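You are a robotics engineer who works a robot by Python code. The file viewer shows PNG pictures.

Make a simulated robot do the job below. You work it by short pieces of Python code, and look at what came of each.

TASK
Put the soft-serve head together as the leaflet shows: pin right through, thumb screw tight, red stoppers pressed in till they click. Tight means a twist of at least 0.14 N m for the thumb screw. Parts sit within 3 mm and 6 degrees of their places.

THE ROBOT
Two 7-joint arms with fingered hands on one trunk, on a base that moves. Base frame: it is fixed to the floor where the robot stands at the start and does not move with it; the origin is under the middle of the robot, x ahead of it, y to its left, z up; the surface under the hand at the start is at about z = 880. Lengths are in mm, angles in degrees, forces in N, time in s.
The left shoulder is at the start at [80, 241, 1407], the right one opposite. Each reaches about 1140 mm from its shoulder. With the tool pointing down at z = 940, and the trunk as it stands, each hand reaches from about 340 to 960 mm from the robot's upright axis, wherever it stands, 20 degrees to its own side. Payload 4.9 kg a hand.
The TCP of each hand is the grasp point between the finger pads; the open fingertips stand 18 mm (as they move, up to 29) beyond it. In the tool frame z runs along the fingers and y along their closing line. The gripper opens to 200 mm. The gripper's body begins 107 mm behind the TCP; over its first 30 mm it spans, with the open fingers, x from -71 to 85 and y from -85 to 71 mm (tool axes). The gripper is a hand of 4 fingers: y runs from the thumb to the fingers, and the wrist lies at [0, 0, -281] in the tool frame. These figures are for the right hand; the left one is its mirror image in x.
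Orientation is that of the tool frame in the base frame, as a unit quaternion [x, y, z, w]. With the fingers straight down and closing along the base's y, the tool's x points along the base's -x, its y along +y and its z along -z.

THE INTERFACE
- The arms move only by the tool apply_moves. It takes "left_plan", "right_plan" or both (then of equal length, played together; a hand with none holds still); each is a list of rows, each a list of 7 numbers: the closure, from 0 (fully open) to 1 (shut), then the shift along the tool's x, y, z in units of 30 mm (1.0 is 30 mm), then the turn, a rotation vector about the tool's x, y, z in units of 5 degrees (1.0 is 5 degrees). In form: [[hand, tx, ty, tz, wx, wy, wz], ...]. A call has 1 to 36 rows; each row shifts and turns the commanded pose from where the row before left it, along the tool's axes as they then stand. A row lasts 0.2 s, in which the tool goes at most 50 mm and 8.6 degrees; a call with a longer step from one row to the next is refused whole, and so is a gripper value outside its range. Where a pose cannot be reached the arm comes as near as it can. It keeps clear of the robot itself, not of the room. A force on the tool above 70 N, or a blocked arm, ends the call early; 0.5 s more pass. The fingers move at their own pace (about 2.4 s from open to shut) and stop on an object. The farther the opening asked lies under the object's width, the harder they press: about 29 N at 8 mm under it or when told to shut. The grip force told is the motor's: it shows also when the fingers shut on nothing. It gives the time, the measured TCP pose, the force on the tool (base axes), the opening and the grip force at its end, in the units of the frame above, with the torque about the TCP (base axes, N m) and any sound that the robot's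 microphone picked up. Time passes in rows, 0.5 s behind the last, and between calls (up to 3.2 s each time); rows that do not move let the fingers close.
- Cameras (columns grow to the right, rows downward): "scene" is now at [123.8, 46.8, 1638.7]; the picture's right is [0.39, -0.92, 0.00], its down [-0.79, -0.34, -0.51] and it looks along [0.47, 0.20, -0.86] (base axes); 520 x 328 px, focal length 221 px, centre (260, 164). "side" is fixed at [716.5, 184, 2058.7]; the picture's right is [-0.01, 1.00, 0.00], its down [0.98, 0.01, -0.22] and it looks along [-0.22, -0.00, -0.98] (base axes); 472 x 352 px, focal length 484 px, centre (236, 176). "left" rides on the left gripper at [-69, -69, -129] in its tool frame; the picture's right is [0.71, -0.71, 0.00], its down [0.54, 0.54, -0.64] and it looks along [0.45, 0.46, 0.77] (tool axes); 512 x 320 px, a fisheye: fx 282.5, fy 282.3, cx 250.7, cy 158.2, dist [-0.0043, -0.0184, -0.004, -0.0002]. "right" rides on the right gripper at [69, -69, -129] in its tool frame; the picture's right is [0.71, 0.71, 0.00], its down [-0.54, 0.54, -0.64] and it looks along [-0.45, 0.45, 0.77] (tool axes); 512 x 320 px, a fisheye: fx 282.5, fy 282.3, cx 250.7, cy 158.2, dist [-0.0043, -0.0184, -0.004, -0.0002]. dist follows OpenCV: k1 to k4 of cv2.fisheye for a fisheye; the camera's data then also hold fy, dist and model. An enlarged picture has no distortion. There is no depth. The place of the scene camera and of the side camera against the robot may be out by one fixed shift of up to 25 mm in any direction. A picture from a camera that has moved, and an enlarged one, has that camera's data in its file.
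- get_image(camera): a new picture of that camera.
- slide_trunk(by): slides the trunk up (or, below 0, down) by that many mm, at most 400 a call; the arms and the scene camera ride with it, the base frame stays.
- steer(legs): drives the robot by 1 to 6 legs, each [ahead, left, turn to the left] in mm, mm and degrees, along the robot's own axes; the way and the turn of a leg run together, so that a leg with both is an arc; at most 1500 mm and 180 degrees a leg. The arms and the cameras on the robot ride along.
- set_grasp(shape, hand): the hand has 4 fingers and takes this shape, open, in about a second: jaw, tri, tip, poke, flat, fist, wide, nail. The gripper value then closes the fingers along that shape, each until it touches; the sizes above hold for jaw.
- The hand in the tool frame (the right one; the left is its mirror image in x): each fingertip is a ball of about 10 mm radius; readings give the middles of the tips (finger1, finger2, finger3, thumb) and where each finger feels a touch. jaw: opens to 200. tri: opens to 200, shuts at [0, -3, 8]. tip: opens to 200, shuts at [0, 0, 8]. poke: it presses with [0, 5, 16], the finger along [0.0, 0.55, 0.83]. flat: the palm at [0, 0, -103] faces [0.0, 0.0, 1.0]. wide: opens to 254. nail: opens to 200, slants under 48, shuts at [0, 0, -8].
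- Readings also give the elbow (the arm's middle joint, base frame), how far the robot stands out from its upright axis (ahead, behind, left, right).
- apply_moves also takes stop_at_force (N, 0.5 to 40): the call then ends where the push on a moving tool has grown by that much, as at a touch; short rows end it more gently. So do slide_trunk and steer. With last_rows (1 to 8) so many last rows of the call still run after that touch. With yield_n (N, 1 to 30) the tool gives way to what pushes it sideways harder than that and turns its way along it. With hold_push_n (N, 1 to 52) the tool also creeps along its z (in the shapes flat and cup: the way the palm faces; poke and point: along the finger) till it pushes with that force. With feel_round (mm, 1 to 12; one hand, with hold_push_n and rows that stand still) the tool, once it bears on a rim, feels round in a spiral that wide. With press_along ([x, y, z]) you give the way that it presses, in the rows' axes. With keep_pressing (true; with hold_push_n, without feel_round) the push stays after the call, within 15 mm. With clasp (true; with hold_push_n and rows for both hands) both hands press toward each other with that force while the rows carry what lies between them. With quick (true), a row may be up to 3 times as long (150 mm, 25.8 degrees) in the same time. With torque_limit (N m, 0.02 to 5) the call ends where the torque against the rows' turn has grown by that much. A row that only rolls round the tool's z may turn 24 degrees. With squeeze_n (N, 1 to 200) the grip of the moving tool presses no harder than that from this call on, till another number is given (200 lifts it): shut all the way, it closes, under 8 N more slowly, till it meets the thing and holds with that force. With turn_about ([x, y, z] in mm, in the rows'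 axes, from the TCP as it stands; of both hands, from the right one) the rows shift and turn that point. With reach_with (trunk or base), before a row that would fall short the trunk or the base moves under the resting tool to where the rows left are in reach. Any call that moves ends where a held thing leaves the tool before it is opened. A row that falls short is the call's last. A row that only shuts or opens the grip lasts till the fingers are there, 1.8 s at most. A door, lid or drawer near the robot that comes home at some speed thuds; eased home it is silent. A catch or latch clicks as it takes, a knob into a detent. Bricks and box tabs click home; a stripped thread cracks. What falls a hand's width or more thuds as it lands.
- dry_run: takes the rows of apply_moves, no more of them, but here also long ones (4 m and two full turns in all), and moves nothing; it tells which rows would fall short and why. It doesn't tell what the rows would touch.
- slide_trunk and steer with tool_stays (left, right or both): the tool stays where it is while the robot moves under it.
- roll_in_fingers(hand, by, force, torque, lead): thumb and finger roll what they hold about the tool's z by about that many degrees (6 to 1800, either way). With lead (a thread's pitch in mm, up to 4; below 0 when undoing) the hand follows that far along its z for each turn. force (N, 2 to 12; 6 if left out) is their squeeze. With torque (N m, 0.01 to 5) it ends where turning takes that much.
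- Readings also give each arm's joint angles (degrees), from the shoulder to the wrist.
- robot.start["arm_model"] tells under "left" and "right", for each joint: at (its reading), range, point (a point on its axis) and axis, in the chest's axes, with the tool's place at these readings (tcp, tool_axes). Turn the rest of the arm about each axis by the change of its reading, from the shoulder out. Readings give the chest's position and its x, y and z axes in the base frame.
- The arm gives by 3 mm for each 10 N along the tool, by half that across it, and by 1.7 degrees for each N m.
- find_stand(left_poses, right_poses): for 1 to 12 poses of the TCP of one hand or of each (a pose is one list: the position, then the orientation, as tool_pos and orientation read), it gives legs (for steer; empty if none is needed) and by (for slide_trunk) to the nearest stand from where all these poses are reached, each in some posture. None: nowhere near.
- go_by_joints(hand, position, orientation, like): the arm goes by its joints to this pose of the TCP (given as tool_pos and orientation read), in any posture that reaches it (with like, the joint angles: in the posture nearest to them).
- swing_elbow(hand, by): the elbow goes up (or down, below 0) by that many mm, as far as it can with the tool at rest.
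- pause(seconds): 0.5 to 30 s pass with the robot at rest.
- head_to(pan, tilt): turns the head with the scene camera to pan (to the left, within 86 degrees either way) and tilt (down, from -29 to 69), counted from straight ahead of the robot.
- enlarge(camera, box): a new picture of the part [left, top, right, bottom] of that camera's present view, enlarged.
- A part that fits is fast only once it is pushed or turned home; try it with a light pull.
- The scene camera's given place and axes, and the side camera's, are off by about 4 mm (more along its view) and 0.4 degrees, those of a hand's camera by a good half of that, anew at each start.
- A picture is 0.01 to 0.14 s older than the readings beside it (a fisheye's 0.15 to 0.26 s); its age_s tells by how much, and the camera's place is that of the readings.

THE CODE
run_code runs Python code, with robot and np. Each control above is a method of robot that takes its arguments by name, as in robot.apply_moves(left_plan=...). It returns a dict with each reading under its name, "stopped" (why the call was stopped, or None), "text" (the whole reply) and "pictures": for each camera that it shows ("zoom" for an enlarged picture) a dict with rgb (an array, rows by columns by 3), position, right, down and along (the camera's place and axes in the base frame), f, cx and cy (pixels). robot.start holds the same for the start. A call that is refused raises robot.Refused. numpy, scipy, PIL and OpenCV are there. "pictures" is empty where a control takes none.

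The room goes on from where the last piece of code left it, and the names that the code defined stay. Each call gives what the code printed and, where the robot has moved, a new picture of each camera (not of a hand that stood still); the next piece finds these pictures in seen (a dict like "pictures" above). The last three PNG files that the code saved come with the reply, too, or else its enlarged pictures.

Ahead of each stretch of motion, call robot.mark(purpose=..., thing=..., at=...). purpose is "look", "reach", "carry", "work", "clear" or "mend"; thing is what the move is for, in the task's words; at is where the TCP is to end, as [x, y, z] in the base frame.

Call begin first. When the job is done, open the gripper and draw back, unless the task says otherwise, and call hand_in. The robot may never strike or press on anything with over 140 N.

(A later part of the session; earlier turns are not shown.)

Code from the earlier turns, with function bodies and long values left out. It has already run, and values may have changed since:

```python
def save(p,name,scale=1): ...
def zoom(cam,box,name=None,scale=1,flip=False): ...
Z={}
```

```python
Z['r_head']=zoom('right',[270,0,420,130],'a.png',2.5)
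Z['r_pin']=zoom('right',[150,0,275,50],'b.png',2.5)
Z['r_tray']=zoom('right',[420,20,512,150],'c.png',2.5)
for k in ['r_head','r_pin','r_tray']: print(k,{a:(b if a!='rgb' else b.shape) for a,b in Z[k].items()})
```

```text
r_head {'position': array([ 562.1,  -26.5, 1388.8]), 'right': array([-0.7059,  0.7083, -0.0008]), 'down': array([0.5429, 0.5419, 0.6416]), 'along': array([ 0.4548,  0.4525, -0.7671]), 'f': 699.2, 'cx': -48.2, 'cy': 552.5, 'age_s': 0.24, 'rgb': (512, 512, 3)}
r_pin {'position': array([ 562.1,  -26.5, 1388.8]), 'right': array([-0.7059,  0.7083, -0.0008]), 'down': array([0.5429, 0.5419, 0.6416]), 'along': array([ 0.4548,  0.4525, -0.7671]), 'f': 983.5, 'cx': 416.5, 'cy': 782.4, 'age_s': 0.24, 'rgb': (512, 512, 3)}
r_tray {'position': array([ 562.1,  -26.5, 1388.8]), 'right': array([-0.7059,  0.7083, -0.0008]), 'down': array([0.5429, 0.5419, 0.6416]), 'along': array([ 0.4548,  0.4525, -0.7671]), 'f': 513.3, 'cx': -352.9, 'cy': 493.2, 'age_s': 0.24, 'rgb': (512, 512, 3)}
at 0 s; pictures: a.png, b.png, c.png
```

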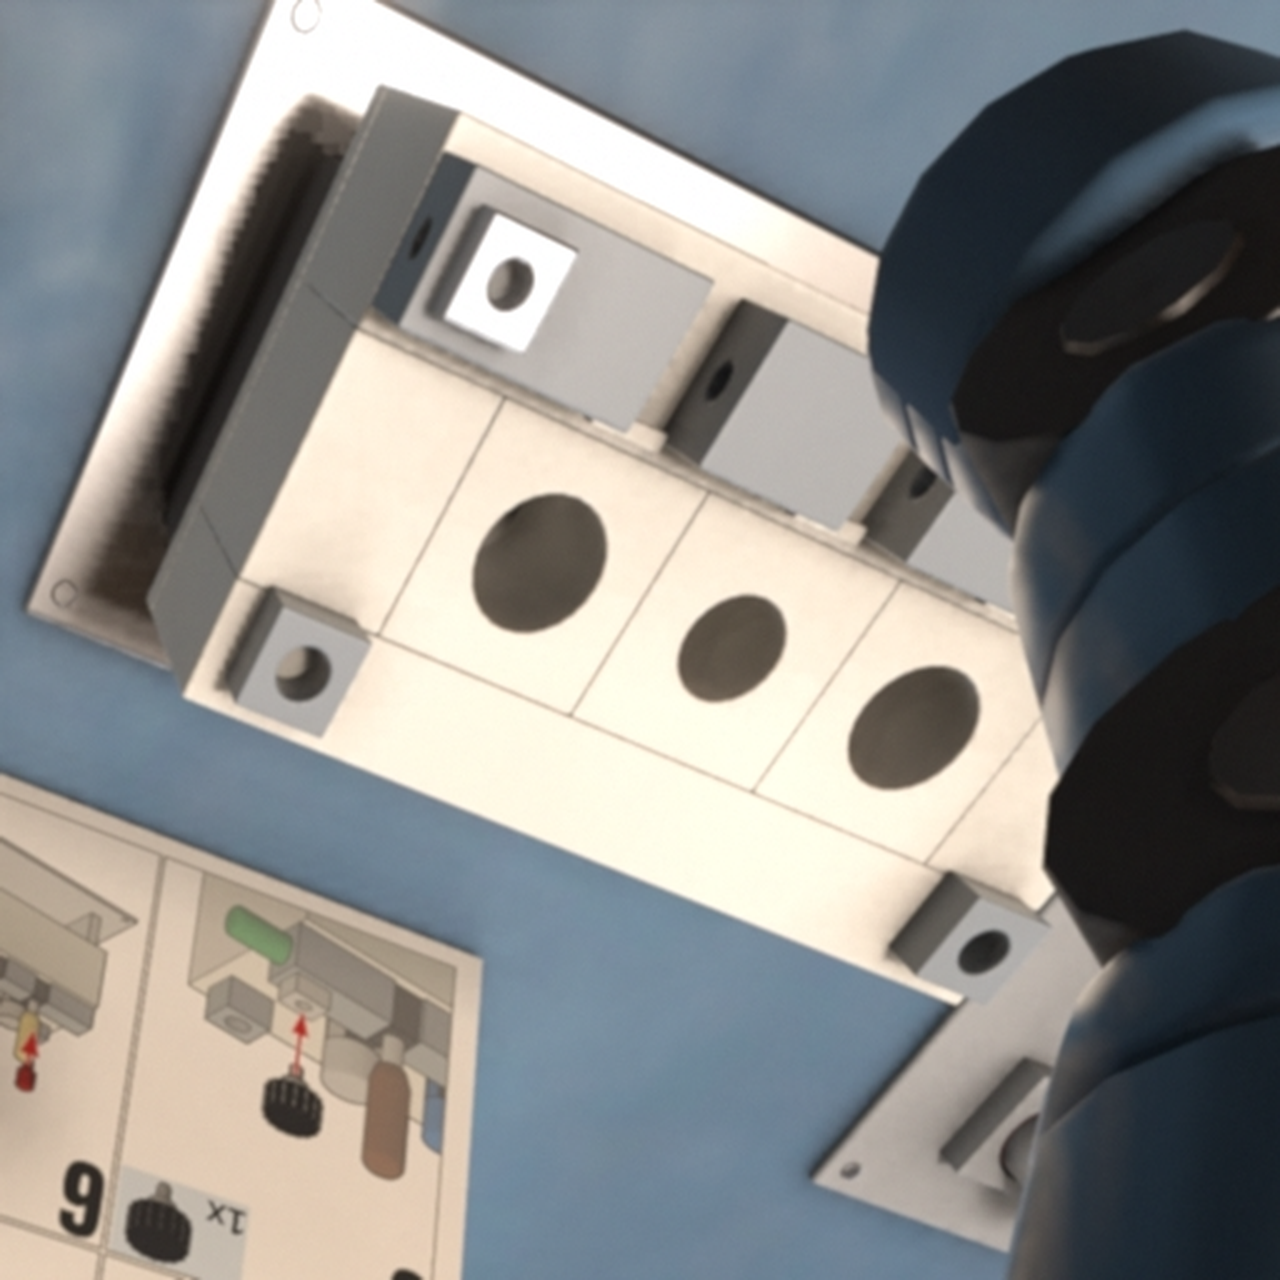

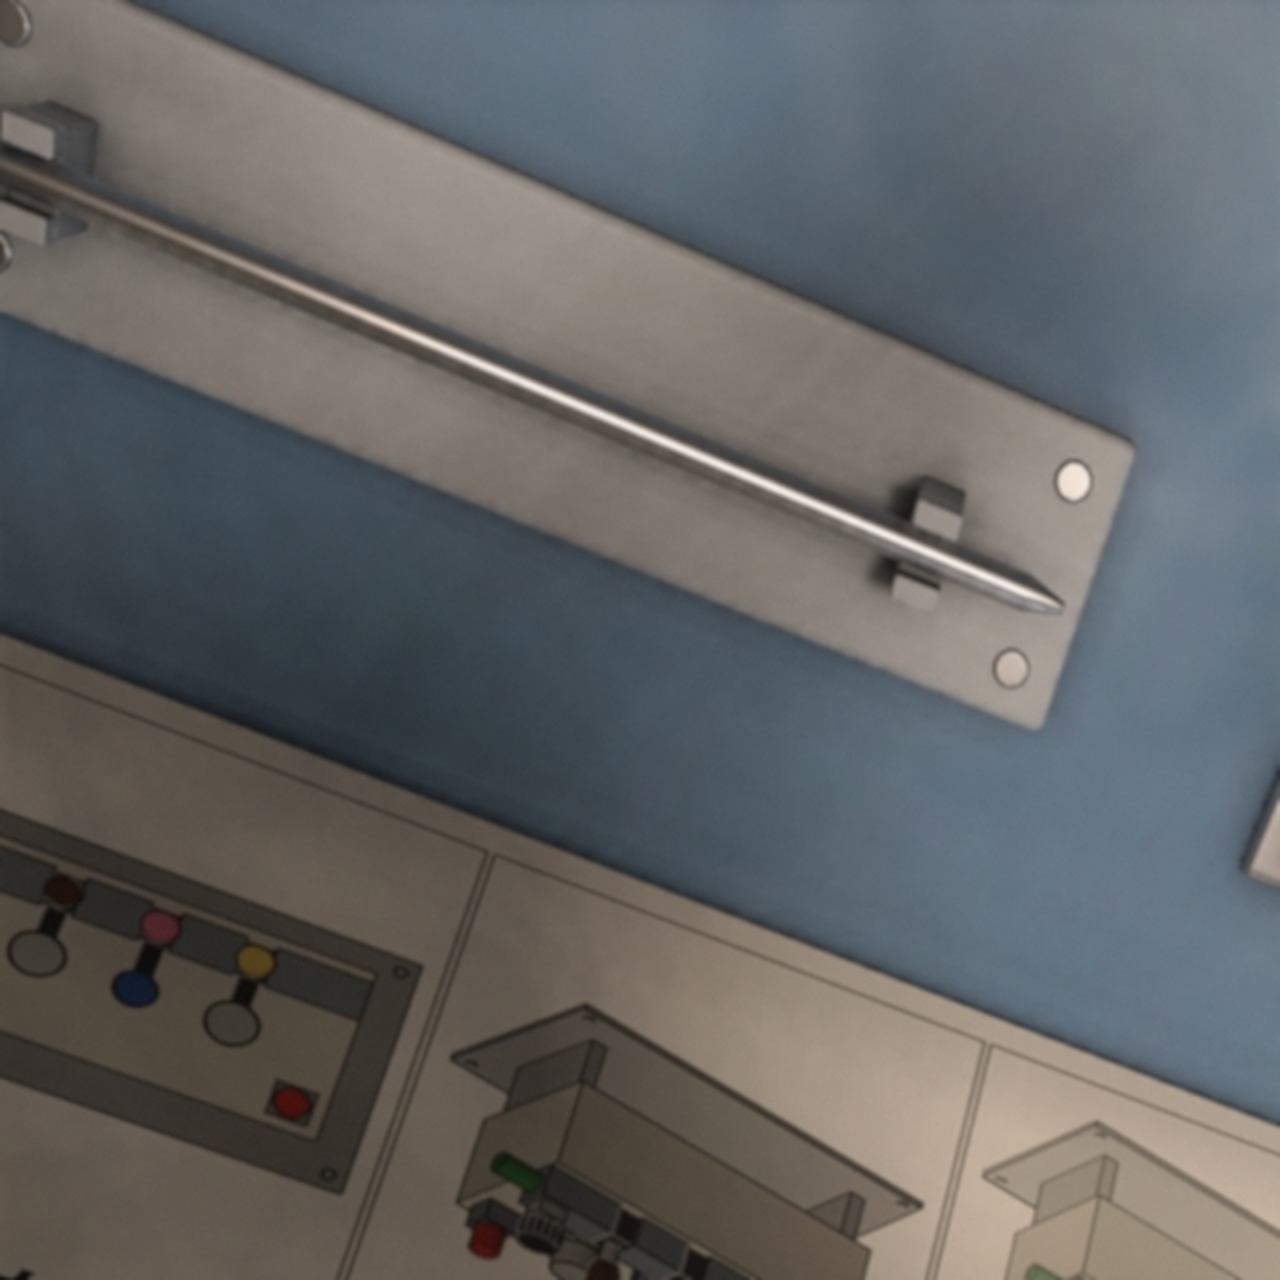

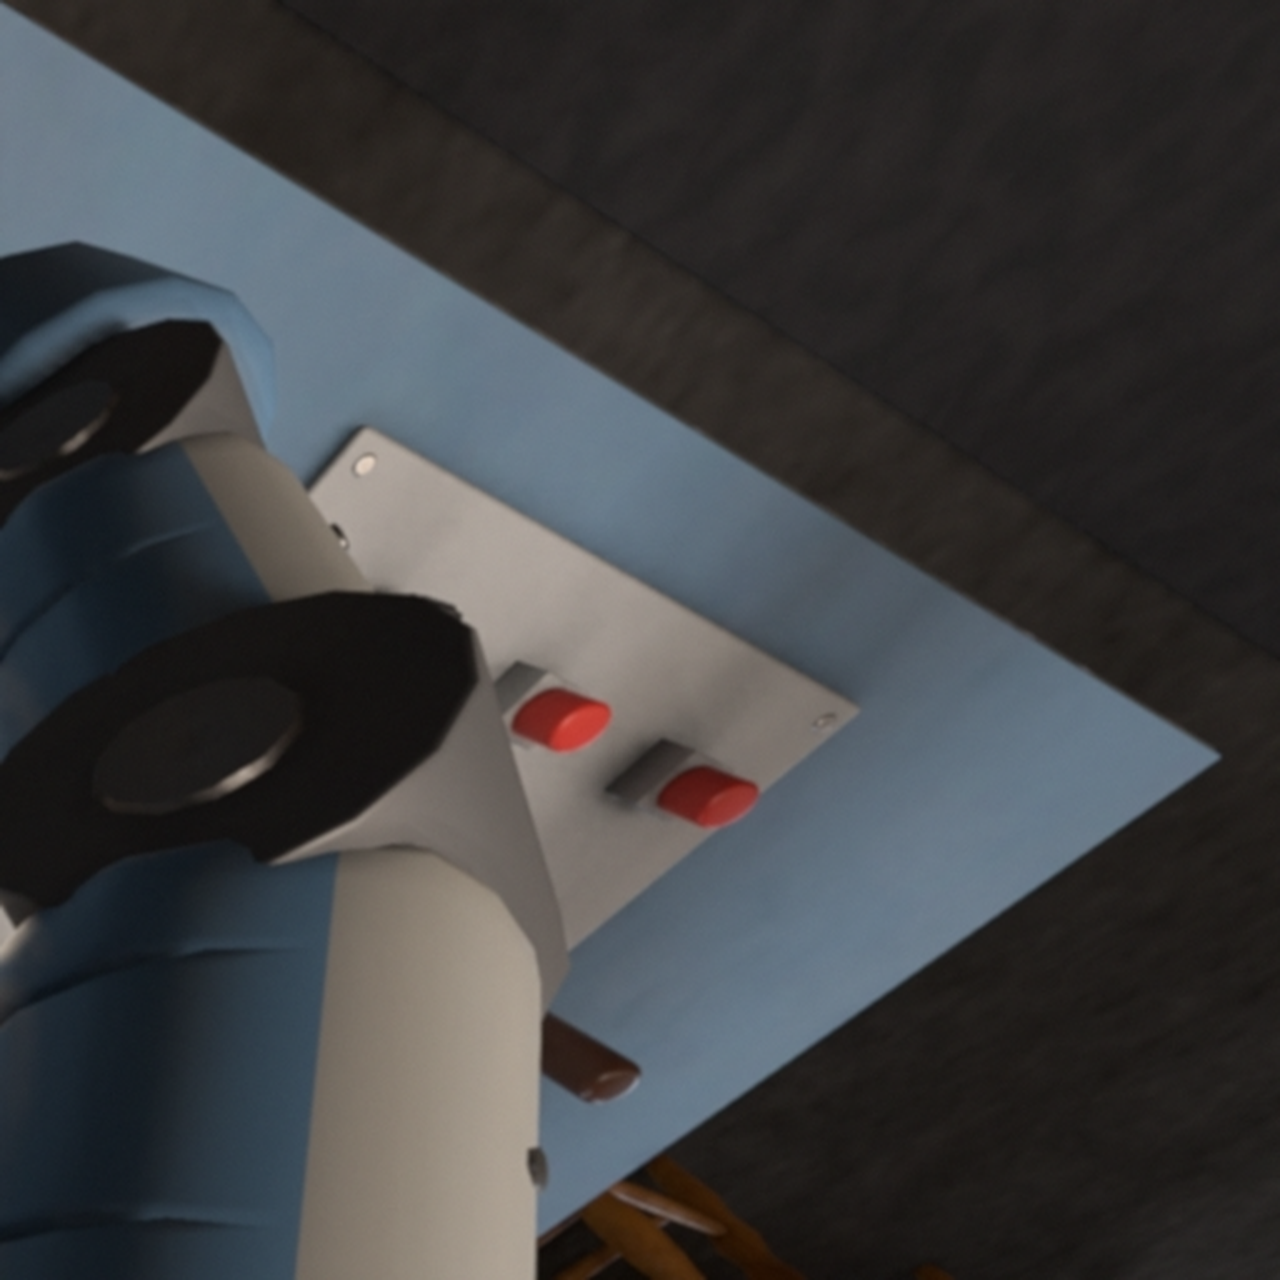

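```python
from scipy.optimize import least_squares
from scipy.spatial.transform import Rotation as Rot
np.set_printoptions(precision=2,suppress=True,linewidth=160)
for k in Z: Z[k]['cam']={'sc':'scene','sd':'side','r':'right'}[k.split('_')[0]]
Rdown=Rot.from_quat([0,1,0,0]).as_matrix()
for k in Z:
    if Z[k]['cam']=='right': Z[k]['Rt']=Rdown
OBS=[]
def ob(name,**kw):
    for k,v in kw.items(): OBS.append((name,k,np.array(v,float)/2.5))
ob('holeL',sc_head=(455,274),sd_head=(729,321),r_head=(914,727))
ob('holeM',sc_head=(646,269),sd_head=(571,391),r_head=(732,648))
ob('holeR',sc_head=(837,264),sd_head=(412,460),r_head=(540,562))
ob('stopL',sc_head=(292,133),sd_head=(914,358),r_head=(984,951))
ob('stopR',sc_head=(989,116),r_head=(303,673))
ob('scrH',sc_head=(1057,325),sd_head=(191,369),r_head=(510,284))
ob('bFR',sc_head=(1067,689),sd_head=(141,417),r_head=(306,14))
ob('bBR',sd_head=(311,813),r_head=(65,594))
ob('l1',sc_head=(359,199),sd_head=(843,365),r_head=(926,863))
ob('l2',sc_head=(547,194),sd_head=(685,433),r_head=(753,791))
ob('l3',sc_head=(736,189),sd_head=(526,502),r_head=(571,715))
ob('l4',sc_head=(923,184),sd_head=(366,572),r_head=(380,636))
ob('pBL',sc_pin=(200,341),sd_pin=(1064,346),r_pin=(1011,668))
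ob('pFL',sc_pin=(221,452),sd_pin=(1009,213),r_pin=(1073,481))
ob('pFR',sc_pin=(964,432),sd_pin=(246,552),r_pin=(12,20))
ob('pintip',sc_pin=(212,353),sd_pin=(1040,265),r_pin=(1063,606))
ob('tFL',sc_tray=(275,763),sd_tray=(673,53),r_tray=(825,720))
ob('tFR',sc_tray=(934,743),sd_tray=(174,269),r_tray=(365,465))
ob('tBR',sc_tray=(981,169),sd_tray=(447,821),r_head=(850,1170))
ob('tBL',sc_v1=(288,456),sd_tray=(964,586))
ob('red1',sc_tray=(373,637),sd_tray=(648,134),r_tray=(733,801))
ob('red2',sc_tray=(594,630),sd_tray=(479,207),r_tray=(583,727))
ob('screw',sc_tray=(815,622),sd_tray=(308,281))
ob('brown',sc_tray=(357,340),sd_tray=(792,272),r_tray=(617,1084))
ob('yellow',sc_tray=(581,336),sd_tray=(613,354))
ob('pink',sc_tray=(803,330),sd_tray=(432,433))
ob('vB',sc_v1=(269,246),sd_v=(1060,169))
ob('vM',sc_v1=(882,231),sd_v=(652,353))
ob('vR',sc_v2=(872,215),sd_v=(240,538))
ob('lug1FR',sc_head=(426,414),sd_head=(678,115))
ob('lug1BR',sc_head=(423,321),sd_head=(717,199))
ob('lug2FL',sc_head=(491,412),sd_head=(623,141))
ob('lug2FR',sc_head=(628,408),sd_head=(520,185))
ob('lug2BR',sc_head=(623,316),sd_head=(557,268),r_head=(909,559))
ob('lug3FL',sc_head=(693,406),sd_head=(465,210))
ob('lug3BL',sc_head=(690,314),sd_head=(501,293),r_head=(838,529))
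ob('lug3FR',sc_head=(831,402),sd_head=(359,256),r_head=(788,319))
ob('lug3BR',sc_head=(824,310),sd_head=(395,340),r_head=(704,467))
ob('lug4FL',sc_head=(897,400),sd_head=(303,281),r_head=(714,282))
ob('lug4BL',sc_head=(890,308),sd_head=(338,365),r_head=(628,431))
ob('lug4FR',sc_head=(1105,394),sd_head=(139,351),r_head=(474,166))
CAL={c:np.zeros(6) for c in ['scene','side','right','left']}
def campose(z,cal=None):
    cal=CAL if cal is None else cal
    c=cal[z['cam']]
    R=np.array([z['right'],z['down'],z['along']]).T
    u,s,vt=np.linalg.svd(R);R=u@vt
    R2=R@Rot.from_rotvec(np.radians(c[3:])).as_matrix()
    p=np.array(z['position'])+(R@c[:3] if z['cam'] in('left','right') else c[:3])
    return p,R2
def proj(z,P,cal=None):
    p,R=campose(z,cal); q=(np.array(P,float)-p)@R
    return np.stack([z['cx']+z['f']*q[...,0]/q[...,2],z['cy']+z['f']*q[...,1]/q[...,2]],-1)
def ray(z,uv,cal=None):
    p,R=campose(z,cal); d=R@np.array([(uv[0]-z['cx'])/z['f'],(uv[1]-z['cy'])/z['f'],1]);return p,d/np.linalg.norm(d)
def onz(z,uv,h,s=2.5):
    p,d=ray(z,np.array(uv)/s);return p+d*(h-p[2])/d[2]
def tri(l,s=2.5):
    A=np.zeros((3,3));b=np.zeros(3)
    for k,uv in l:
        p,d=ray(Z[k],np.array(uv)/s);M=np.eye(3)-np.outer(d,d);A+=M;b+=M@p
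    return np.linalg.solve(A,b)
def bundle(verbose=True):
    names=sorted(set(o[0] for o in OBS));idx={n:i for i,n in enumerate(names)}
    P0=np.array([tri([(k,uv) for n2,k,uv in OBS if n2==n],1) for n in names])
    cams=['scene','side','right','left']
    def unpack(x): return {c:x[6*i:6*i+6] for i,c in enumerate(cams)},x[24:].reshape(-1,3)
    def res(x):
        cal,P=unpack(x);r=[]
        cp={k:campose(Z[k],cal) for k in set(o[1] for o in OBS)}
        for n,k,uv in OBS:
            z=Z[k];p,R=cp[k];q=(P[idx[n]]-p)@R
            r+=list((np.array([z['cx']+z['f']*q[0]/q[2],z['cy']+z['f']*q[1]/q[2]])-uv)/0.6)
        for c in cams:
            h=c in('left','right')
            r+=list(cal[c][:3]/(1.5 if h else 12))+list(cal[c][3:]/(0.2 if h else 0.35))
        for grp in [['holeL','holeM','holeR','l1','l2','l3','l4'],['tFL','tFR','tBR','tBL'],['pBL','pFL','pFR']]:
            zz=np.array([P[idx[g]][2] for g in grp]);r+=list((zz-zz.mean())/0.3)
        return np.array(r)
    s=least_squares(res,np.r_[np.concatenate([CAL[c] for c in cams]),P0.ravel()],loss='soft_l1')
    cal,P=unpack(s.x);CAL.update(cal)
    rr=res(s.x)[:2*len(OBS)].reshape(-1,2)*0.6
    if verbose:
        print(CAL);print('rms',np.sqrt((rr**2).mean()))
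        for o,e in zip(OBS,rr):
            if np.abs(e).max()>1.5: print('bad',o[:2],e)
    return {n:P[idx[n]] for n in names}
PT=bundle()
for n in PT: print(n,PT[n])
```

```text
{'scene': array([ 1.89,  9.98,  2.86, -0.35,  0.06,  0.57]), 'side': array([-1.64, 10.34, -3.17, -0.07, -0.01,  0.02]), 'right': array([-0.17, -0.13, -0.12, -0.08,  0.03, -0.15]), 'left': array([-0., -0., -0., -0., -0.,  0.])}
rms 0.2765944991396124
bBR [626.71 107.43 889.88]
bFR [506.88  52.42 888.96]
brown [352.44 560.16 981.9 ]
holeL [ 498.85  228.6  1003.98]
holeM [ 518.86  185.02 1003.94]
holeR [ 538.58  141.3  1003.95]
l1 [ 510.56  260.35 1004.  ]
l2 [ 530.44  216.73 1003.98]
l3 [ 550.29  173.   1004.03]
l4 [ 570.04  129.58 1004.07]
lug1BR [ 469.84  224.33 1027.6 ]
lug1FR [ 446.35  213.43 1027.92]
lug2BR [ 489.37  180.66 1027.74]
lug2FL [ 453.39  199.23 1026.95]
lug2FR [ 466.35  170.35 1027.53]
lug3BL [ 496.46  165.97 1027.37]
lug3BR [ 509.53  137.3  1028.22]
lug3FL [ 473.21  156.08 1026.92]
lug3FR [ 486.7   126.79 1026.74]
lug4BL [ 516.4   122.28 1027.62]
lug4FL [ 493.35  112.22 1026.68]
lug4FR [ 513.88   67.8  1026.43]
pBL [644.    45.91 889.23]
pFL [614.91  32.57 889.32]
pFR [ 690.26 -132.85  889.22]
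pink [419.09 414.71 980.3 ]
pintip [627.51  42.54 909.55]
red1 [270.1  522.69 922.4 ]
red2 [303.92 450.24 922.32]
scrH [ 520.34   83.46 1038.01]
screw [337.51 377.16 922.12]
stopL [ 512.3   278.59 1020.14]
stopR [ 585.44  118.88 1019.28]
tBL [458.81 655.14 890.27]
tBR [560.16 433.87 890.22]
tFL [220.78 545.56 890.24]
tFR [321.72 325.4  890.27]
vB [443.69 601.83 985.61]
vM [476.94 529.13 985.33]
vR [510.16 456.3  985.4 ]
yellow [385.96 487.75 980.03]
at 0 s; pictures: none, as the robot has not moved
```

```python
def setframe():
    global O,TH,EU,EV,RW
    O=np.array([*((PT['holeL']+PT['holeR']+PT['holeM'])/3)[:2],0])
    d=(PT['holeL']-PT['holeR'])+(PT['l1']-PT['l4']);TH=np.degrees(np.arctan2(d[1],d[0]))-90
    RW=Rot.from_euler('z',TH,degrees=True).as_matrix();EU=RW[:,0];EV=RW[:,1]
setframe()
def W(P): return (np.array(P,float)-O)@RW
def B(w): return O+np.array(w,float)@RW.T
print(TH)
for n in PT: print(n,W(PT[n]))
Z['sc_h']=zoom('scene',[150,152,212,180],'a.png',2.5);Z['sc_h']['cam']='scene'
Z['sd_h']=zoom('side',[318,116,406,182],'b.png',2.5);Z['sd_h']['cam']='side'
Z['r_gap']=zoom('right',[310,5,375,60],'c.png',2.5);Z['r_gap']['cam']='right'
```

```text
24.464135815674624
bBR [  66.14 -115.29  889.88]
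bFR [ -65.71 -115.73  888.96]
brown [  3.98 410.38 981.9 ]
holeL [  -0.06   47.96 1003.98]
holeM [   0.11    0.   1003.94]
holeR [  -0.05  -47.96 1003.95]
l1 [  23.74   72.01 1004.  ]
l2 [  23.78   24.07 1003.98]
l3 [  23.73  -23.96 1004.03]
l4 [  23.73  -71.66 1004.07]
lug1BR [ -28.23   56.08 1027.6 ]
lug1FR [ -54.13   55.89 1027.92]
lug2BR [ -28.54    8.24 1027.74]
lug2FL [ -53.6    40.05 1026.95]
lug2FR [ -53.77    8.39 1027.53]
lug3BL [ -28.17   -8.07 1027.37]
lug3BR [ -28.15  -39.57 1028.22]
lug3FL [ -53.43   -7.44 1026.92]
lug3FR [ -53.28  -39.68 1026.74]
lug4BL [ -28.11  -56.08 1027.62]
lug4FL [ -53.26  -55.7  1026.68]
lug4FR [ -52.97 -104.64 1026.43]
pBL [  56.4  -178.45  889.23]
pFL [  24.4  -178.54  889.32]
pFR [  24.48 -360.31  889.22]
pink [  4.41 250.39 980.3 ]
pintip [  40.   -174.68  909.55]
red1 [-86.48 410.37 922.4 ]
red2 [-85.7  330.42 922.32]
scrH [ -40.61  -93.06 1038.01]
screw [-85.39 250.   922.12]
stopL [  32.88   87.89 1020.14]
stopR [  33.32  -87.78 1019.28]
tBL [140.14 452.78 890.27]
tBR [140.76 209.4  890.22]
tFL [-121.9   451.61  890.24]
tFR [-121.2   209.41  890.27]
vB [104.3  410.52 985.61]
vM [104.45 330.58 985.33]
vR [104.53 250.53 985.4 ]
yellow [  4.51 330.59 980.03]
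at 0 s; pictures: a.png, b.png, c.png
```

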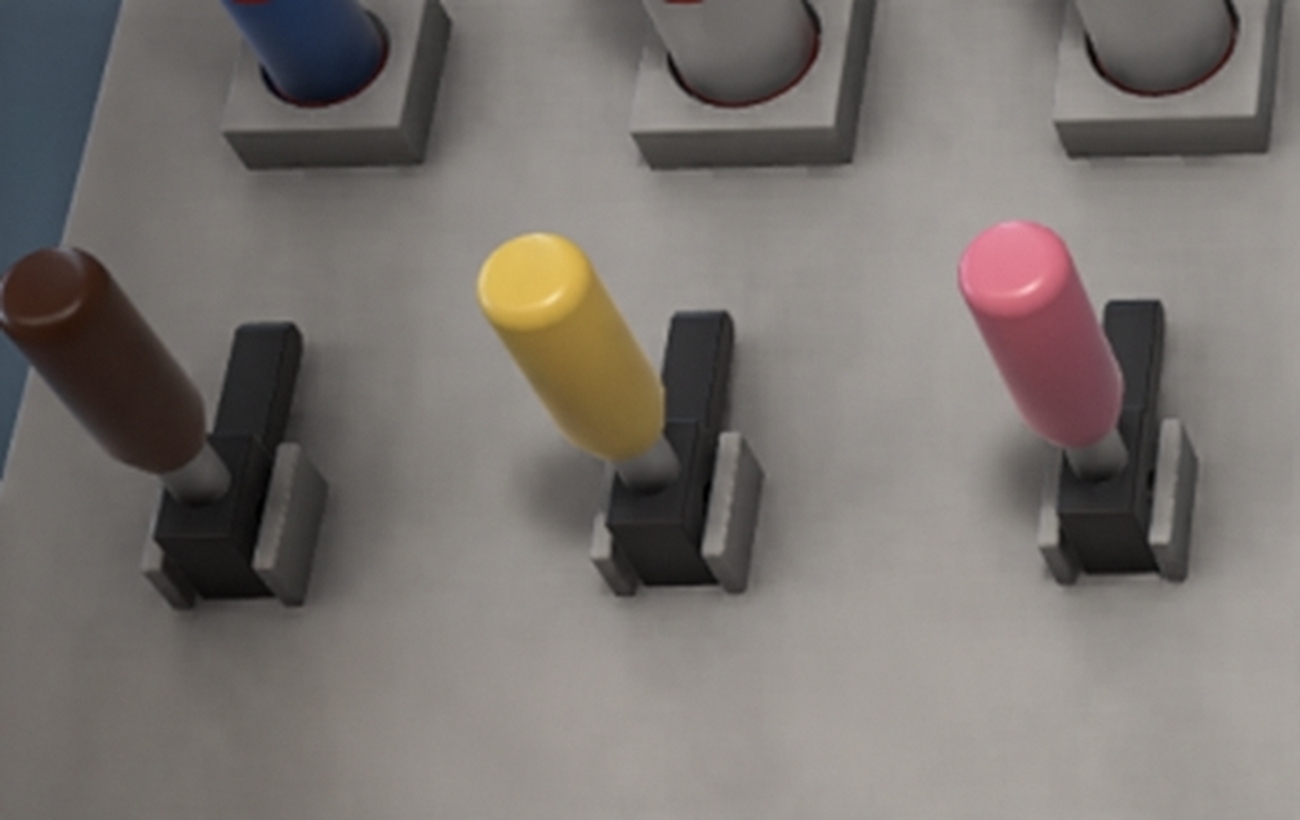

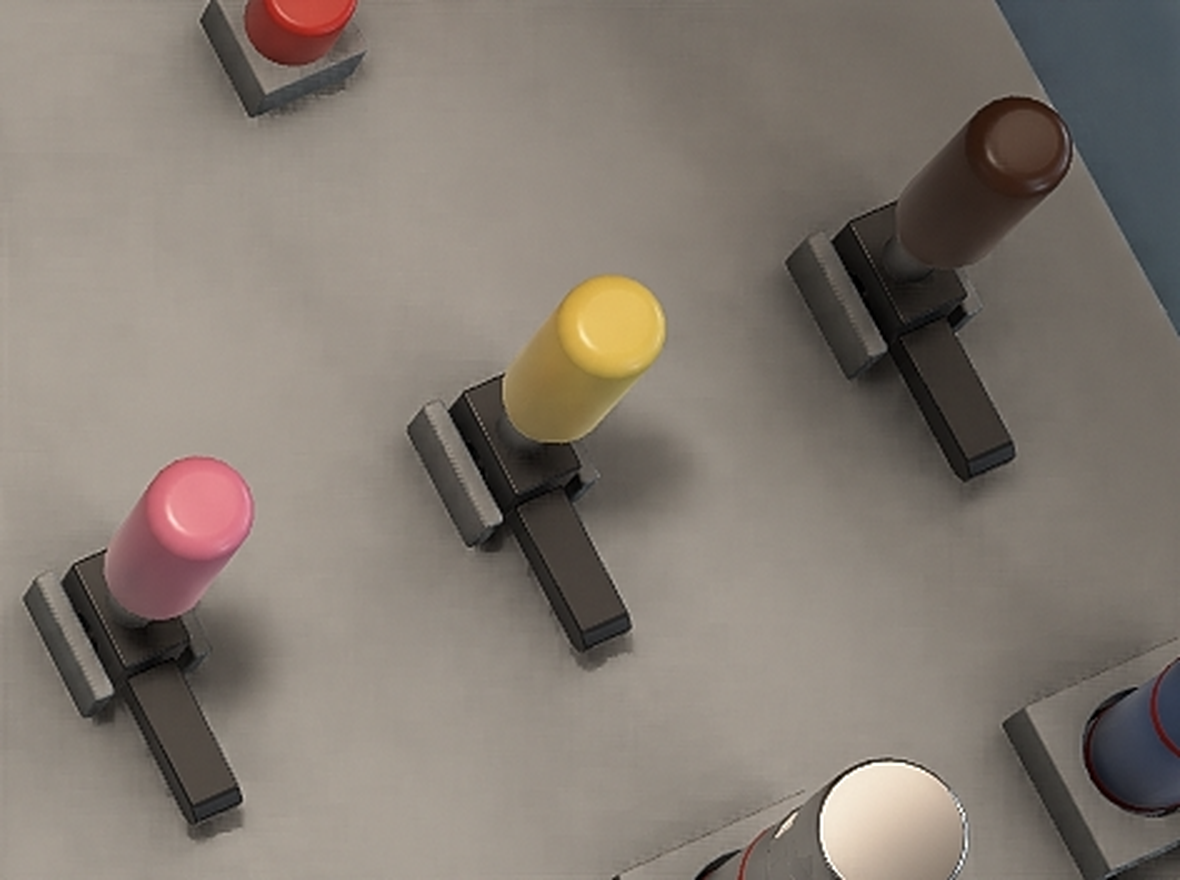

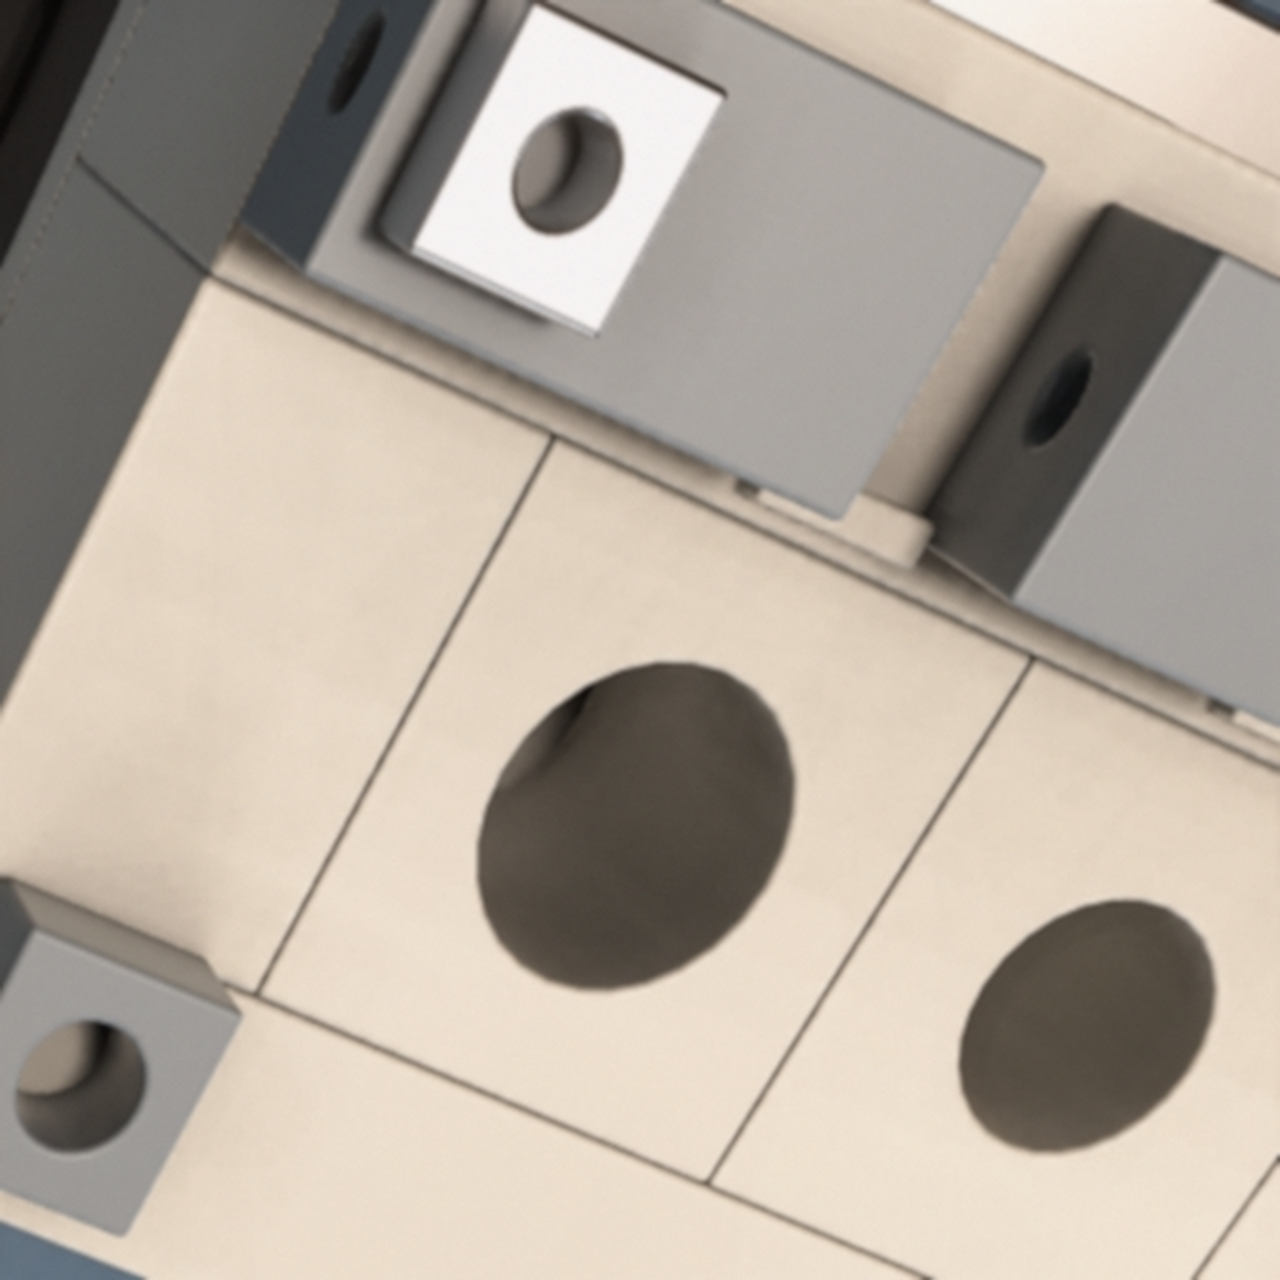

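```python
def onplane(z,uv,axis,val,s=2.5):
    p,d=ray(z,np.array(uv)/s);pw=W(p);dw=d@RW;return pw+dw*(val-pw[axis])/dw[axis]
def oncyl(z,uv,c,r,s=2.5):
    p,d=ray(z,np.array(uv)/s);pw=W(p);dw=d@RW
    a=dw[:2]@dw[:2];b=2*dw[:2]@(pw[:2]-c[:2]);cc=(pw[:2]-c[:2])@(pw[:2]-c[:2])-r*r
    D=b*b-4*a*cc
    t=(-b-np.sqrt(max(D,0)))/2/a;q=pw+dw*t
    return np.array([np.degrees(np.arctan2(q[1]-c[1],q[0]-c[0]))%360,q[2]])
print('dia blue',np.linalg.norm(onz(Z['sd_v'],(1003,169),985.4)-onz(Z['sd_v'],(1117,169),985.4)))
print('dia silver',np.linalg.norm(onz(Z['sd_v'],(580,353),985.4)-onz(Z['sd_v'],(726,353),985.4)))
print('hole',np.linalg.norm(onz(Z['sd_head'],(362,460),1004)-onz(Z['sd_head'],(462,460),1004)),np.linalg.norm(onz(Z['sd_head'],(530,391),1004)-onz(Z['sd_head'],(612,391),1004)))
print('handle dia',np.linalg.norm(onz(Z['sd_h'],(558,326),978)-onz(Z['sd_h'],(666,326),978)))
cB,cM,cR=W(PT['vB']),W(PT['vM']),W(PT['vR'])
print('B',oncyl(Z['sc_v1'],(400,343),cB,10),oncyl(Z['sc_v1'],(428,393),cB,10),oncyl(Z['sd_v'],(965,205),cB,10),oncyl(Z['sd_v'],(945,220),cB,10))
print('M',oncyl(Z['sc_v1'],(983,366),cM,12.5),oncyl(Z['sc_v1'],(1006,418),cM,12.5),oncyl(Z['sd_v'],(557,341),cM,12.5),oncyl(Z['sd_v'],(541,360),cM,12.5))
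print('R',oncyl(Z['sd_v'],(184,624),cR,12.5),oncyl(Z['sd_v'],(168,634),cR,12.5),oncyl(Z['sc_v2'],(838,395),cR,12.5))
print('hub FR',W(tri([('sc_h',(685,524)),('sd_h',(465,393))])),'hub BR',W(tri([('sc_h',(697,421)),('sd_h',(518,498))])))
print('hub FL',onplane(Z['sc_h'],(608,524),2,912),'hub BL',onplane(Z['sd_h'],(580,466),2,912))
print('tongue R',W(tri([('sc_h',(726,313)),('sd_h',(583,634))])),'tongue L',W(tri([('sc_h',(672,314)),('sd_h',(628,614))])))
print('hub bottom',onplane(Z['sc_h'],(638,585),0,-7.5),onplane(Z['sc_h'],(715,585),0,-7.5))
print('pinhole',onplane(Z['r_gap'],(1060,398),1,-39.8),onplane(Z['r_gap'],(357,65),1,-104.6))
print('pinhole ext',[onplane(Z['r_gap'],p,1,-39.8) for p in [(1090,351),(1029,447)]])
print('lug bottom',onplane(Z['r_gap'],(1113,205),1,-39.8),onplane(Z['r_gap'],(1222,255),1,-39.8),onplane(Z['r_gap'],(1013,598),1,-39.8))
print('knob',W(tri([('sc_pin',(1003,332)),('sd_pin',(228,622))])))
print('knob ends',onplane(Z['sc_pin'],(1103,328),0,40),onplane(Z['sc_pin'],(1050,297),0,40),onplane(Z['sc_pin'],(1050,362),0,40))
for n,l in [('leaflet',[('sc_pin',(908,127))]),]:
    print(n,onplane(Z['sc_pin'],(908,127),2,888))
s0={c:dict(robot.start['pictures'][c],cam=c) for c in ['scene','side']}
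Z['sc0']=s0['scene'];Z['sd0']=s0['side']
print('leaflet top left',W(tri([('sc0',(253.5,67)),('sd0',(316.5,301))],1)))
print('fingertips',tri([('sc0',(332,114)),('sd0',(214,232))],1))
```

```text
dia blue 19.825568440137463
dia silver 25.226152080481917
hole 27.522039001417742 22.657277359215424
handle dia 18.807794537425856
B [261.69 965.92] [258.33 955.44] [255.65 966.1 ] [256.88 955.68]
M [225.71 967.06] [223.91 955.7 ] [216.68 967.07] [225.77 959.65]
R [310.54 964.59] [309.01 953.56] [112.93 952.62]
hub FR [ -5.99 323.69 913.79] hub BR [ 15.64 324.35 912.95]
hub FL [ -4.62 337.7  912.  ] hub BL [ 14.72 337.73 912.  ]
tongue R [ 42.63 325.32 906.25] tongue L [ 42.61 334.91 906.36]
hub bottom [ -7.5  337.47 894.06] [ -7.5  323.77 893.24]
pinhole [ -40.75  -39.8  1015.42] [ -40.43 -104.6  1015.47]
pinhole ext [array([ -44.32,  -39.8 , 1015.68]), array([ -36.98,  -39.8 , 1015.18])]
lug bottom [ -53.33  -39.8  1005.  ] [ -53.26  -39.8  1027.18] [ -28.03  -39.8  1027.44]
knob [  39.58 -364.49  910.81]
knob ends [  40.   -389.82  910.47] [  40.   -370.96  925.11] [  40.   -383.18  895.32]
leaflet [ 116.01 -370.2   888.  ]
leaflet top left [ 267.75   48.07 1151.44]
fingertips [ 620.17   95.22 1160.4 ]
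at 0 s; pictures: none, as the robot has not moved
```

```python
AM=robot.start['arm_model']
def fk(hand,q,full=False):
    m=AM[hand];R=np.eye(3);t=np.zeros(3);pts=[]
    for i in range(7):
        a=np.array(m['axis'][i]);a=a/np.linalg.norm(a);p=np.array(m['point'][i])
        pts.append(R@p+t)
        Ri=Rot.from_rotvec(a*np.radians(q[i]-m['at'][i])).as_matrix()
        t=t+R@(p-Ri@p);R=R@Ri
    C=np.array(robot.start['chest axes']).T;c=np.array(robot.start['chest position'])
    P=C@(R@np.array(m['tcp'])+t)+c;T=C@R@np.array(m['tool_axes']).T
    if full: return P,T,[C@p+c for p in pts]
    return P,T
def Ryaw(psi): return Rot.from_euler('z',psi,degrees=True).as_matrix()@Rdown
def ik(hand,P,T,q0,dz=0,w=0.02):
    rg=np.array(AM[hand]['range'])
    def f(q):
        p,t=fk(hand,q);return np.r_[p+[0,0,dz]-P,Rot.from_matrix(t@T.T).as_rotvec()*300,(q-q0)*w]
    s=least_squares(f,np.clip(q0,rg[:,0]+1,rg[:,1]-1),bounds=(rg[:,0],rg[:,1]));return s.x,np.linalg.norm(s.fun[:6])
print(fk('left',AM['left']['at']),fk('right',AM['right']['at']))
qm=np.array([-30,80,-75,100,90,-95,0.])
for nm,w,psi in [('vR',(104,250,1060),-70),('vM',(104,330,986),-156),('vB',(104,410,986),-122),('hL',(0,48,1140),-110),('hR',(0,-48,1040),-110),('red1',(-86,410,922),-110),('scr',(-41,-93,1060),-110),('brown',(4,410,980),-110)]:
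    for q0 in [qm,np.array(AM['left']['at'])]:
        q,e=ik('left',B(w),Ryaw(psi),q0);print(nm,q.round(),round(e,1),fk('left',q,True)[2][3].round())
```

```text
(array([ 274.91,  850.75, 1249.32]), array([[-1.  ,  0.  ,  0.01],
       [ 0.  ,  1.  ,  0.01],
       [-0.01,  0.01, -1.  ]])) (array([ 616.19,   30.71, 1262.95]), array([[-1.  ,  0.  ,  0.01],
       [ 0.  ,  1.  ,  0.01],
       [-0.01,  0.01, -1.  ]]))
vR [  85.   66.  -84.  123.   72. -108.   54.] 0.0 [ 158.  644. 1227.]
vR [-32.  74.  90. 123. -77. -99. -70.] 0.0 [ 467.   46. 1287.]
vM [  91.   88. -108.  119.   79.  -75.  -37.] 0.0 [ 110.  687. 1379.]
vM [ -22.   48.   81.  119.  -54. -115. -151.] 0.0 [ 408.  149. 1114.]
vB [  99.   85. -105.  115.   79.  -78.  -14.] 0.0 [  48.  686. 1359.]
vB [ -12.   54.   83.  115.  -58. -110. -127.] 0.0 [ 443.  204. 1146.]
hL [  58.   72.  -78.  133.   85. -111.   52.] 0.0 [ 339.  584. 1278.]
hL [ -62.   73.   78.  133.  -85. -110.  -89.] 0.0 [ 319. -119. 1283.]
hR [  48.   69.  -90.  124.   73. -102.   54.] 0.0 [ 391.  522. 1248.]
hR [-72.  75.  93. 124. -76. -96. -72.] 0.0 [ 252. -157. 1288.]
red1 [ 107.  100. -132.  136.   64.  -55.   14.] 0.0 [ -21.  675. 1455.]
red1 [ -23.   52.  110.  136.  -50. -105. -135.] 0.0 [ 413.  141. 1122.]
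scr [  40.   68.  -86.  125.   74. -105.   62.] 0.0 [ 426.  475. 1243.]
scr [-79.  76.  91. 125. -78. -97. -65.] 0.0 [ 201. -178. 1296.]
brown [ 107.   93. -114.  129.   77.  -70.    4.] 0.0 [ -15.  679. 1412.]
brown [ -18.   54.   93.  129.  -59. -109. -127.] 0.0 [ 437.  171. 1144.]
at 0 s; pictures: none, as the robot has not moved
```

```python
LAST=dict(robot.start)
def upd(r,show=True):
    global LAST
    LAST=dict(LAST);LAST.update({k:v for k,v in r.items() if k!='pictures'})
    if show: rep(r)
    return r
def pose(h): return np.array(LAST[h+'_tool_pos'],float),Rot.from_quat(LAST[h+'_orientation']).as_matrix()
def yawof(R):
    M=R@Rdown.T;return np.degrees(np.arctan2(M[1,0]-M[0,1],M[0,0]+M[1,1]))
def rep(r,hands=None):
    print('t',r.get('clock'),'stopped:',r.get('stopped'))
    for h in hands or ['left','right']:
        if h+'_tool_pos' not in r: continue
        p,R=pose(h)
        print(h,'W',W(p),'yaw %.2f'%yawof(R),'zax',(R[:,2]@RW*57.3)[:2],'F',np.array(r[h+'_force'])@RW,'T',np.array(r[h+'_torque'])@RW,'gap',r[h+'_finger_gap'],'grip',r[h+'_grip_force'])
    ex=[l for l in r['text'].split('\n') if not any(l.startswith(k) for k in ['clock','left_tool','left_ori','left_force:','left_torque','left_finger_gap','left_grip_f','left_shape','left_fingertips','left_joint','left_elbow','right_tool','right_ori','right_force:','right_torque','right_finger_gap','right_grip_f','right_shape','right_fingertips','right_joint','right_elbow','trunk tr','robot x','stands','chest','head pan'])]
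    if ex: print('\n'.join(ex))
def torows(P0,R0,Ps,Rs,cs):
    rows=[];p=P0;R=R0
    for P,T,c in zip(Ps,Rs,cs):
        rows.append([float(c),*(R.T@(P-p)/30),*(np.degrees(Rot.from_matrix(R.T@T).as_rotvec())/5)]);p=P;R=T
    return [[float(x) for x in r] for r in rows]
def chaikin(pts,rad):
    out=[pts[0]]
    for i in range(1,len(pts)-1):
        a,b,c=pts[i-1],pts[i],pts[i+1]
        r=rad[i-1] if hasattr(rad,'__len__') else rad
        la,lc=np.linalg.norm(a-b),np.linalg.norm(c-b)
        s=b+(a-b)/la*min(r,la*(0.95 if i==1 else 0.5));e=b+(c-b)/lc*min(r,lc*(0.95 if i==len(pts)-2 else 0.5))
        for t in np.linspace(0,1,12): out.append((1-t)**2*s+2*t*(1-t)*b+t*t*e)
    out.append(pts[-1]);return np.array(out)
def plan(h,wps,T=None,c=None,v=38,rad=40,turn=(0,1),n=None,c0=None,cfrom=0,start=None):
    P0,R0=pose(h) if start is None else start
    T=R0 if T is None else T
    pts=chaikin([P0]+[B(w) for w in wps],rad)
    s=np.r_[0,np.cumsum(np.linalg.norm(np.diff(pts,axis=0),axis=1))]+np.arange(len(pts))*1e-9
    rv=Rot.from_matrix(T@R0.T).as_rotvec()
    def prof(n):
        t=np.arange(1,n+1)/n;k=0.25
        vv=lambda x:np.minimum(1,np.minimum(x/k,(1-x)/k))+0.12
        xs=np.linspace(0,1,400);cum=np.cumsum(vv(xs));cum=(cum-cum[0])/(cum[-1]-cum[0]);return np.interp(t,xs,cum)
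    for m in ([n] if n else range(1,37)):
        f=prof(m);g=np.clip((f-turn[0])/(turn[1]-turn[0]),0,1)
        if np.diff(np.r_[0,f]).max()*s[-1]<=v and np.diff(np.r_[0,g]).max()*np.degrees(np.linalg.norm(rv))<=8.3: break
    Ps=[np.array([np.interp(x*s[-1],s,pts[:,k]) for k in range(3)]) for x in f]
    Rs=[Rot.from_rotvec(rv*x).as_matrix()@R0 for x in g]
    cs=[c if (c0 is None or x>=cfrom) else c0 for x in f]
    return torows(P0,R0,Ps,Rs,cs)
def run(h,rows,show=True,**kw):
    r=robot.apply_moves(**{h+'_plan':rows},**kw);upd(r,False)
    if show: rep(r,[h])
    return r
def cl(gap): return 1-gap/200
PSI_L=TH-135; PSI_R=TH+45
rr=plan('right',[(20,-378,1200)],Ryaw(PSI_R),0.0)
ll=[[cl(70),0,0,0,0,0,0]]*len(rr)
print(len(rr),robot.dry_run(right_plan=rr)['text'])
robot.mark(purpose='reach',thing='pin',at=B((20,-378,1200)).tolist())
r=upd(robot.apply_moves(left_plan=ll,right_plan=rr))
print(r['right_joint angles'],r['left_fingertips'])
tgt=B((104.5,250.5,1110));T=Ryaw(PSI_L+40)
q,e=ik('left',tgt,T,np.array([75,80,-90,120,85,-100,50.]));print(q,e)
```

```text
11 every row is in reach
right fingertips at the last pose, as now bent (base frame): [[653.0, -254.0, 1190.0], [589.0, -114.0, 1190.0], [730.0, -50.0, 1190.0], [794.0, -191.0, 1190.0]]
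t 3.4 stopped: None
left W [  68.8   709.42 1241.8 ] yaw 0.00 zax [0. 0.] F [0.82 0.84 0.  ] T [ 0.01 -0.02  0.01] gap 69.7 grip 0.0
right W [  16.85 -378.87 1199.9 ] yaw 69.48 zax [ 0.08 -0.45] F [0.3  0.41 0.5 ] T [ 0.    0.01 -0.01] gap 199.8 grip 0.0
left joints allow a turn about the tool's z of: [140.0, -200.0]
right joints allow a turn about the tool's z of: [270.0, -70.0]
[40.9, 91.3, -81.4, 102.2, 92.5, -97.7, -98.0] [[-43.6, -0.2, 8.0], [0.6, 43.9, 8.4], [44.2, 0.1, 7.7], [-0.2, -44.7, 8.8]]
[ 84.61  80.1  -86.11 123.41  83.8  -98.65  57.45] 0.0011996265184723177
at 3 s; pictures: scene, right, left, side
```

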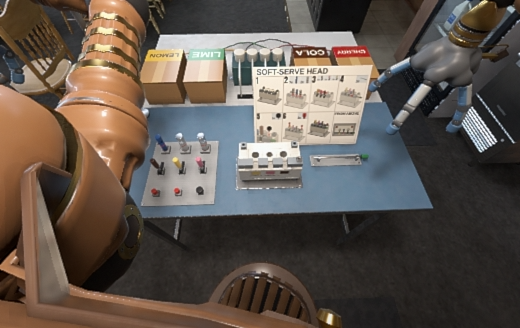

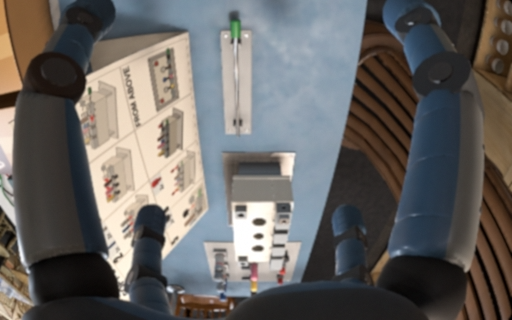

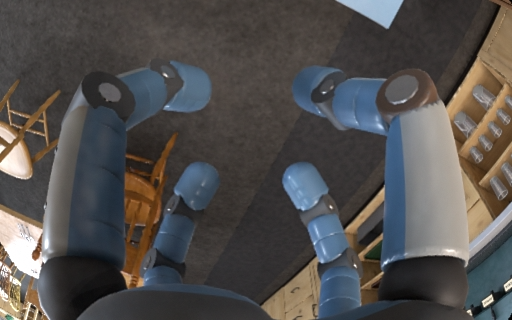

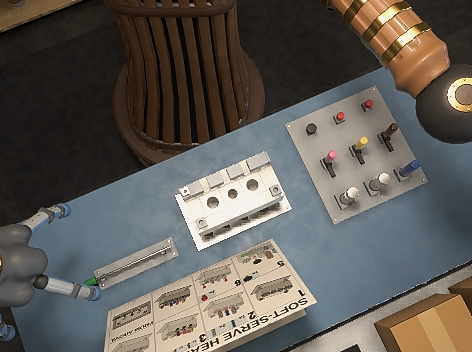

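```python
def zz(key,cam,box,name=None,scale=2.5):
    z=zoom(cam,box,name,scale);z['cam']=cam;Z[key]=z;return z
zz('r1_head','right',[205,150,315,275],'a.png')
zz('r1_pin','right',[175,5,300,140],'b.png')
zz('sc1_hand','scene',[360,30,500,150],'c.png')
print(LAST['right_orientation'],LAST['robot x, y, heading'],LAST['chest position'],Z['sc1_hand']['position'],LAST['right_fingertips'])
```

```text
[-0.57, 0.822, -0.004, 0.0] [2.0, 1.9, -0.0] [15.9, 11.0, 1409.9] [ 123.3   45.3 1637.9] [[108.8, 0.3, 7.0], [0.7, 108.4, 7.8], [-108.9, -0.6, 7.9], [-0.4, -110.7, 7.8]]
at 3 s; pictures: a.png, b.png, c.png
```

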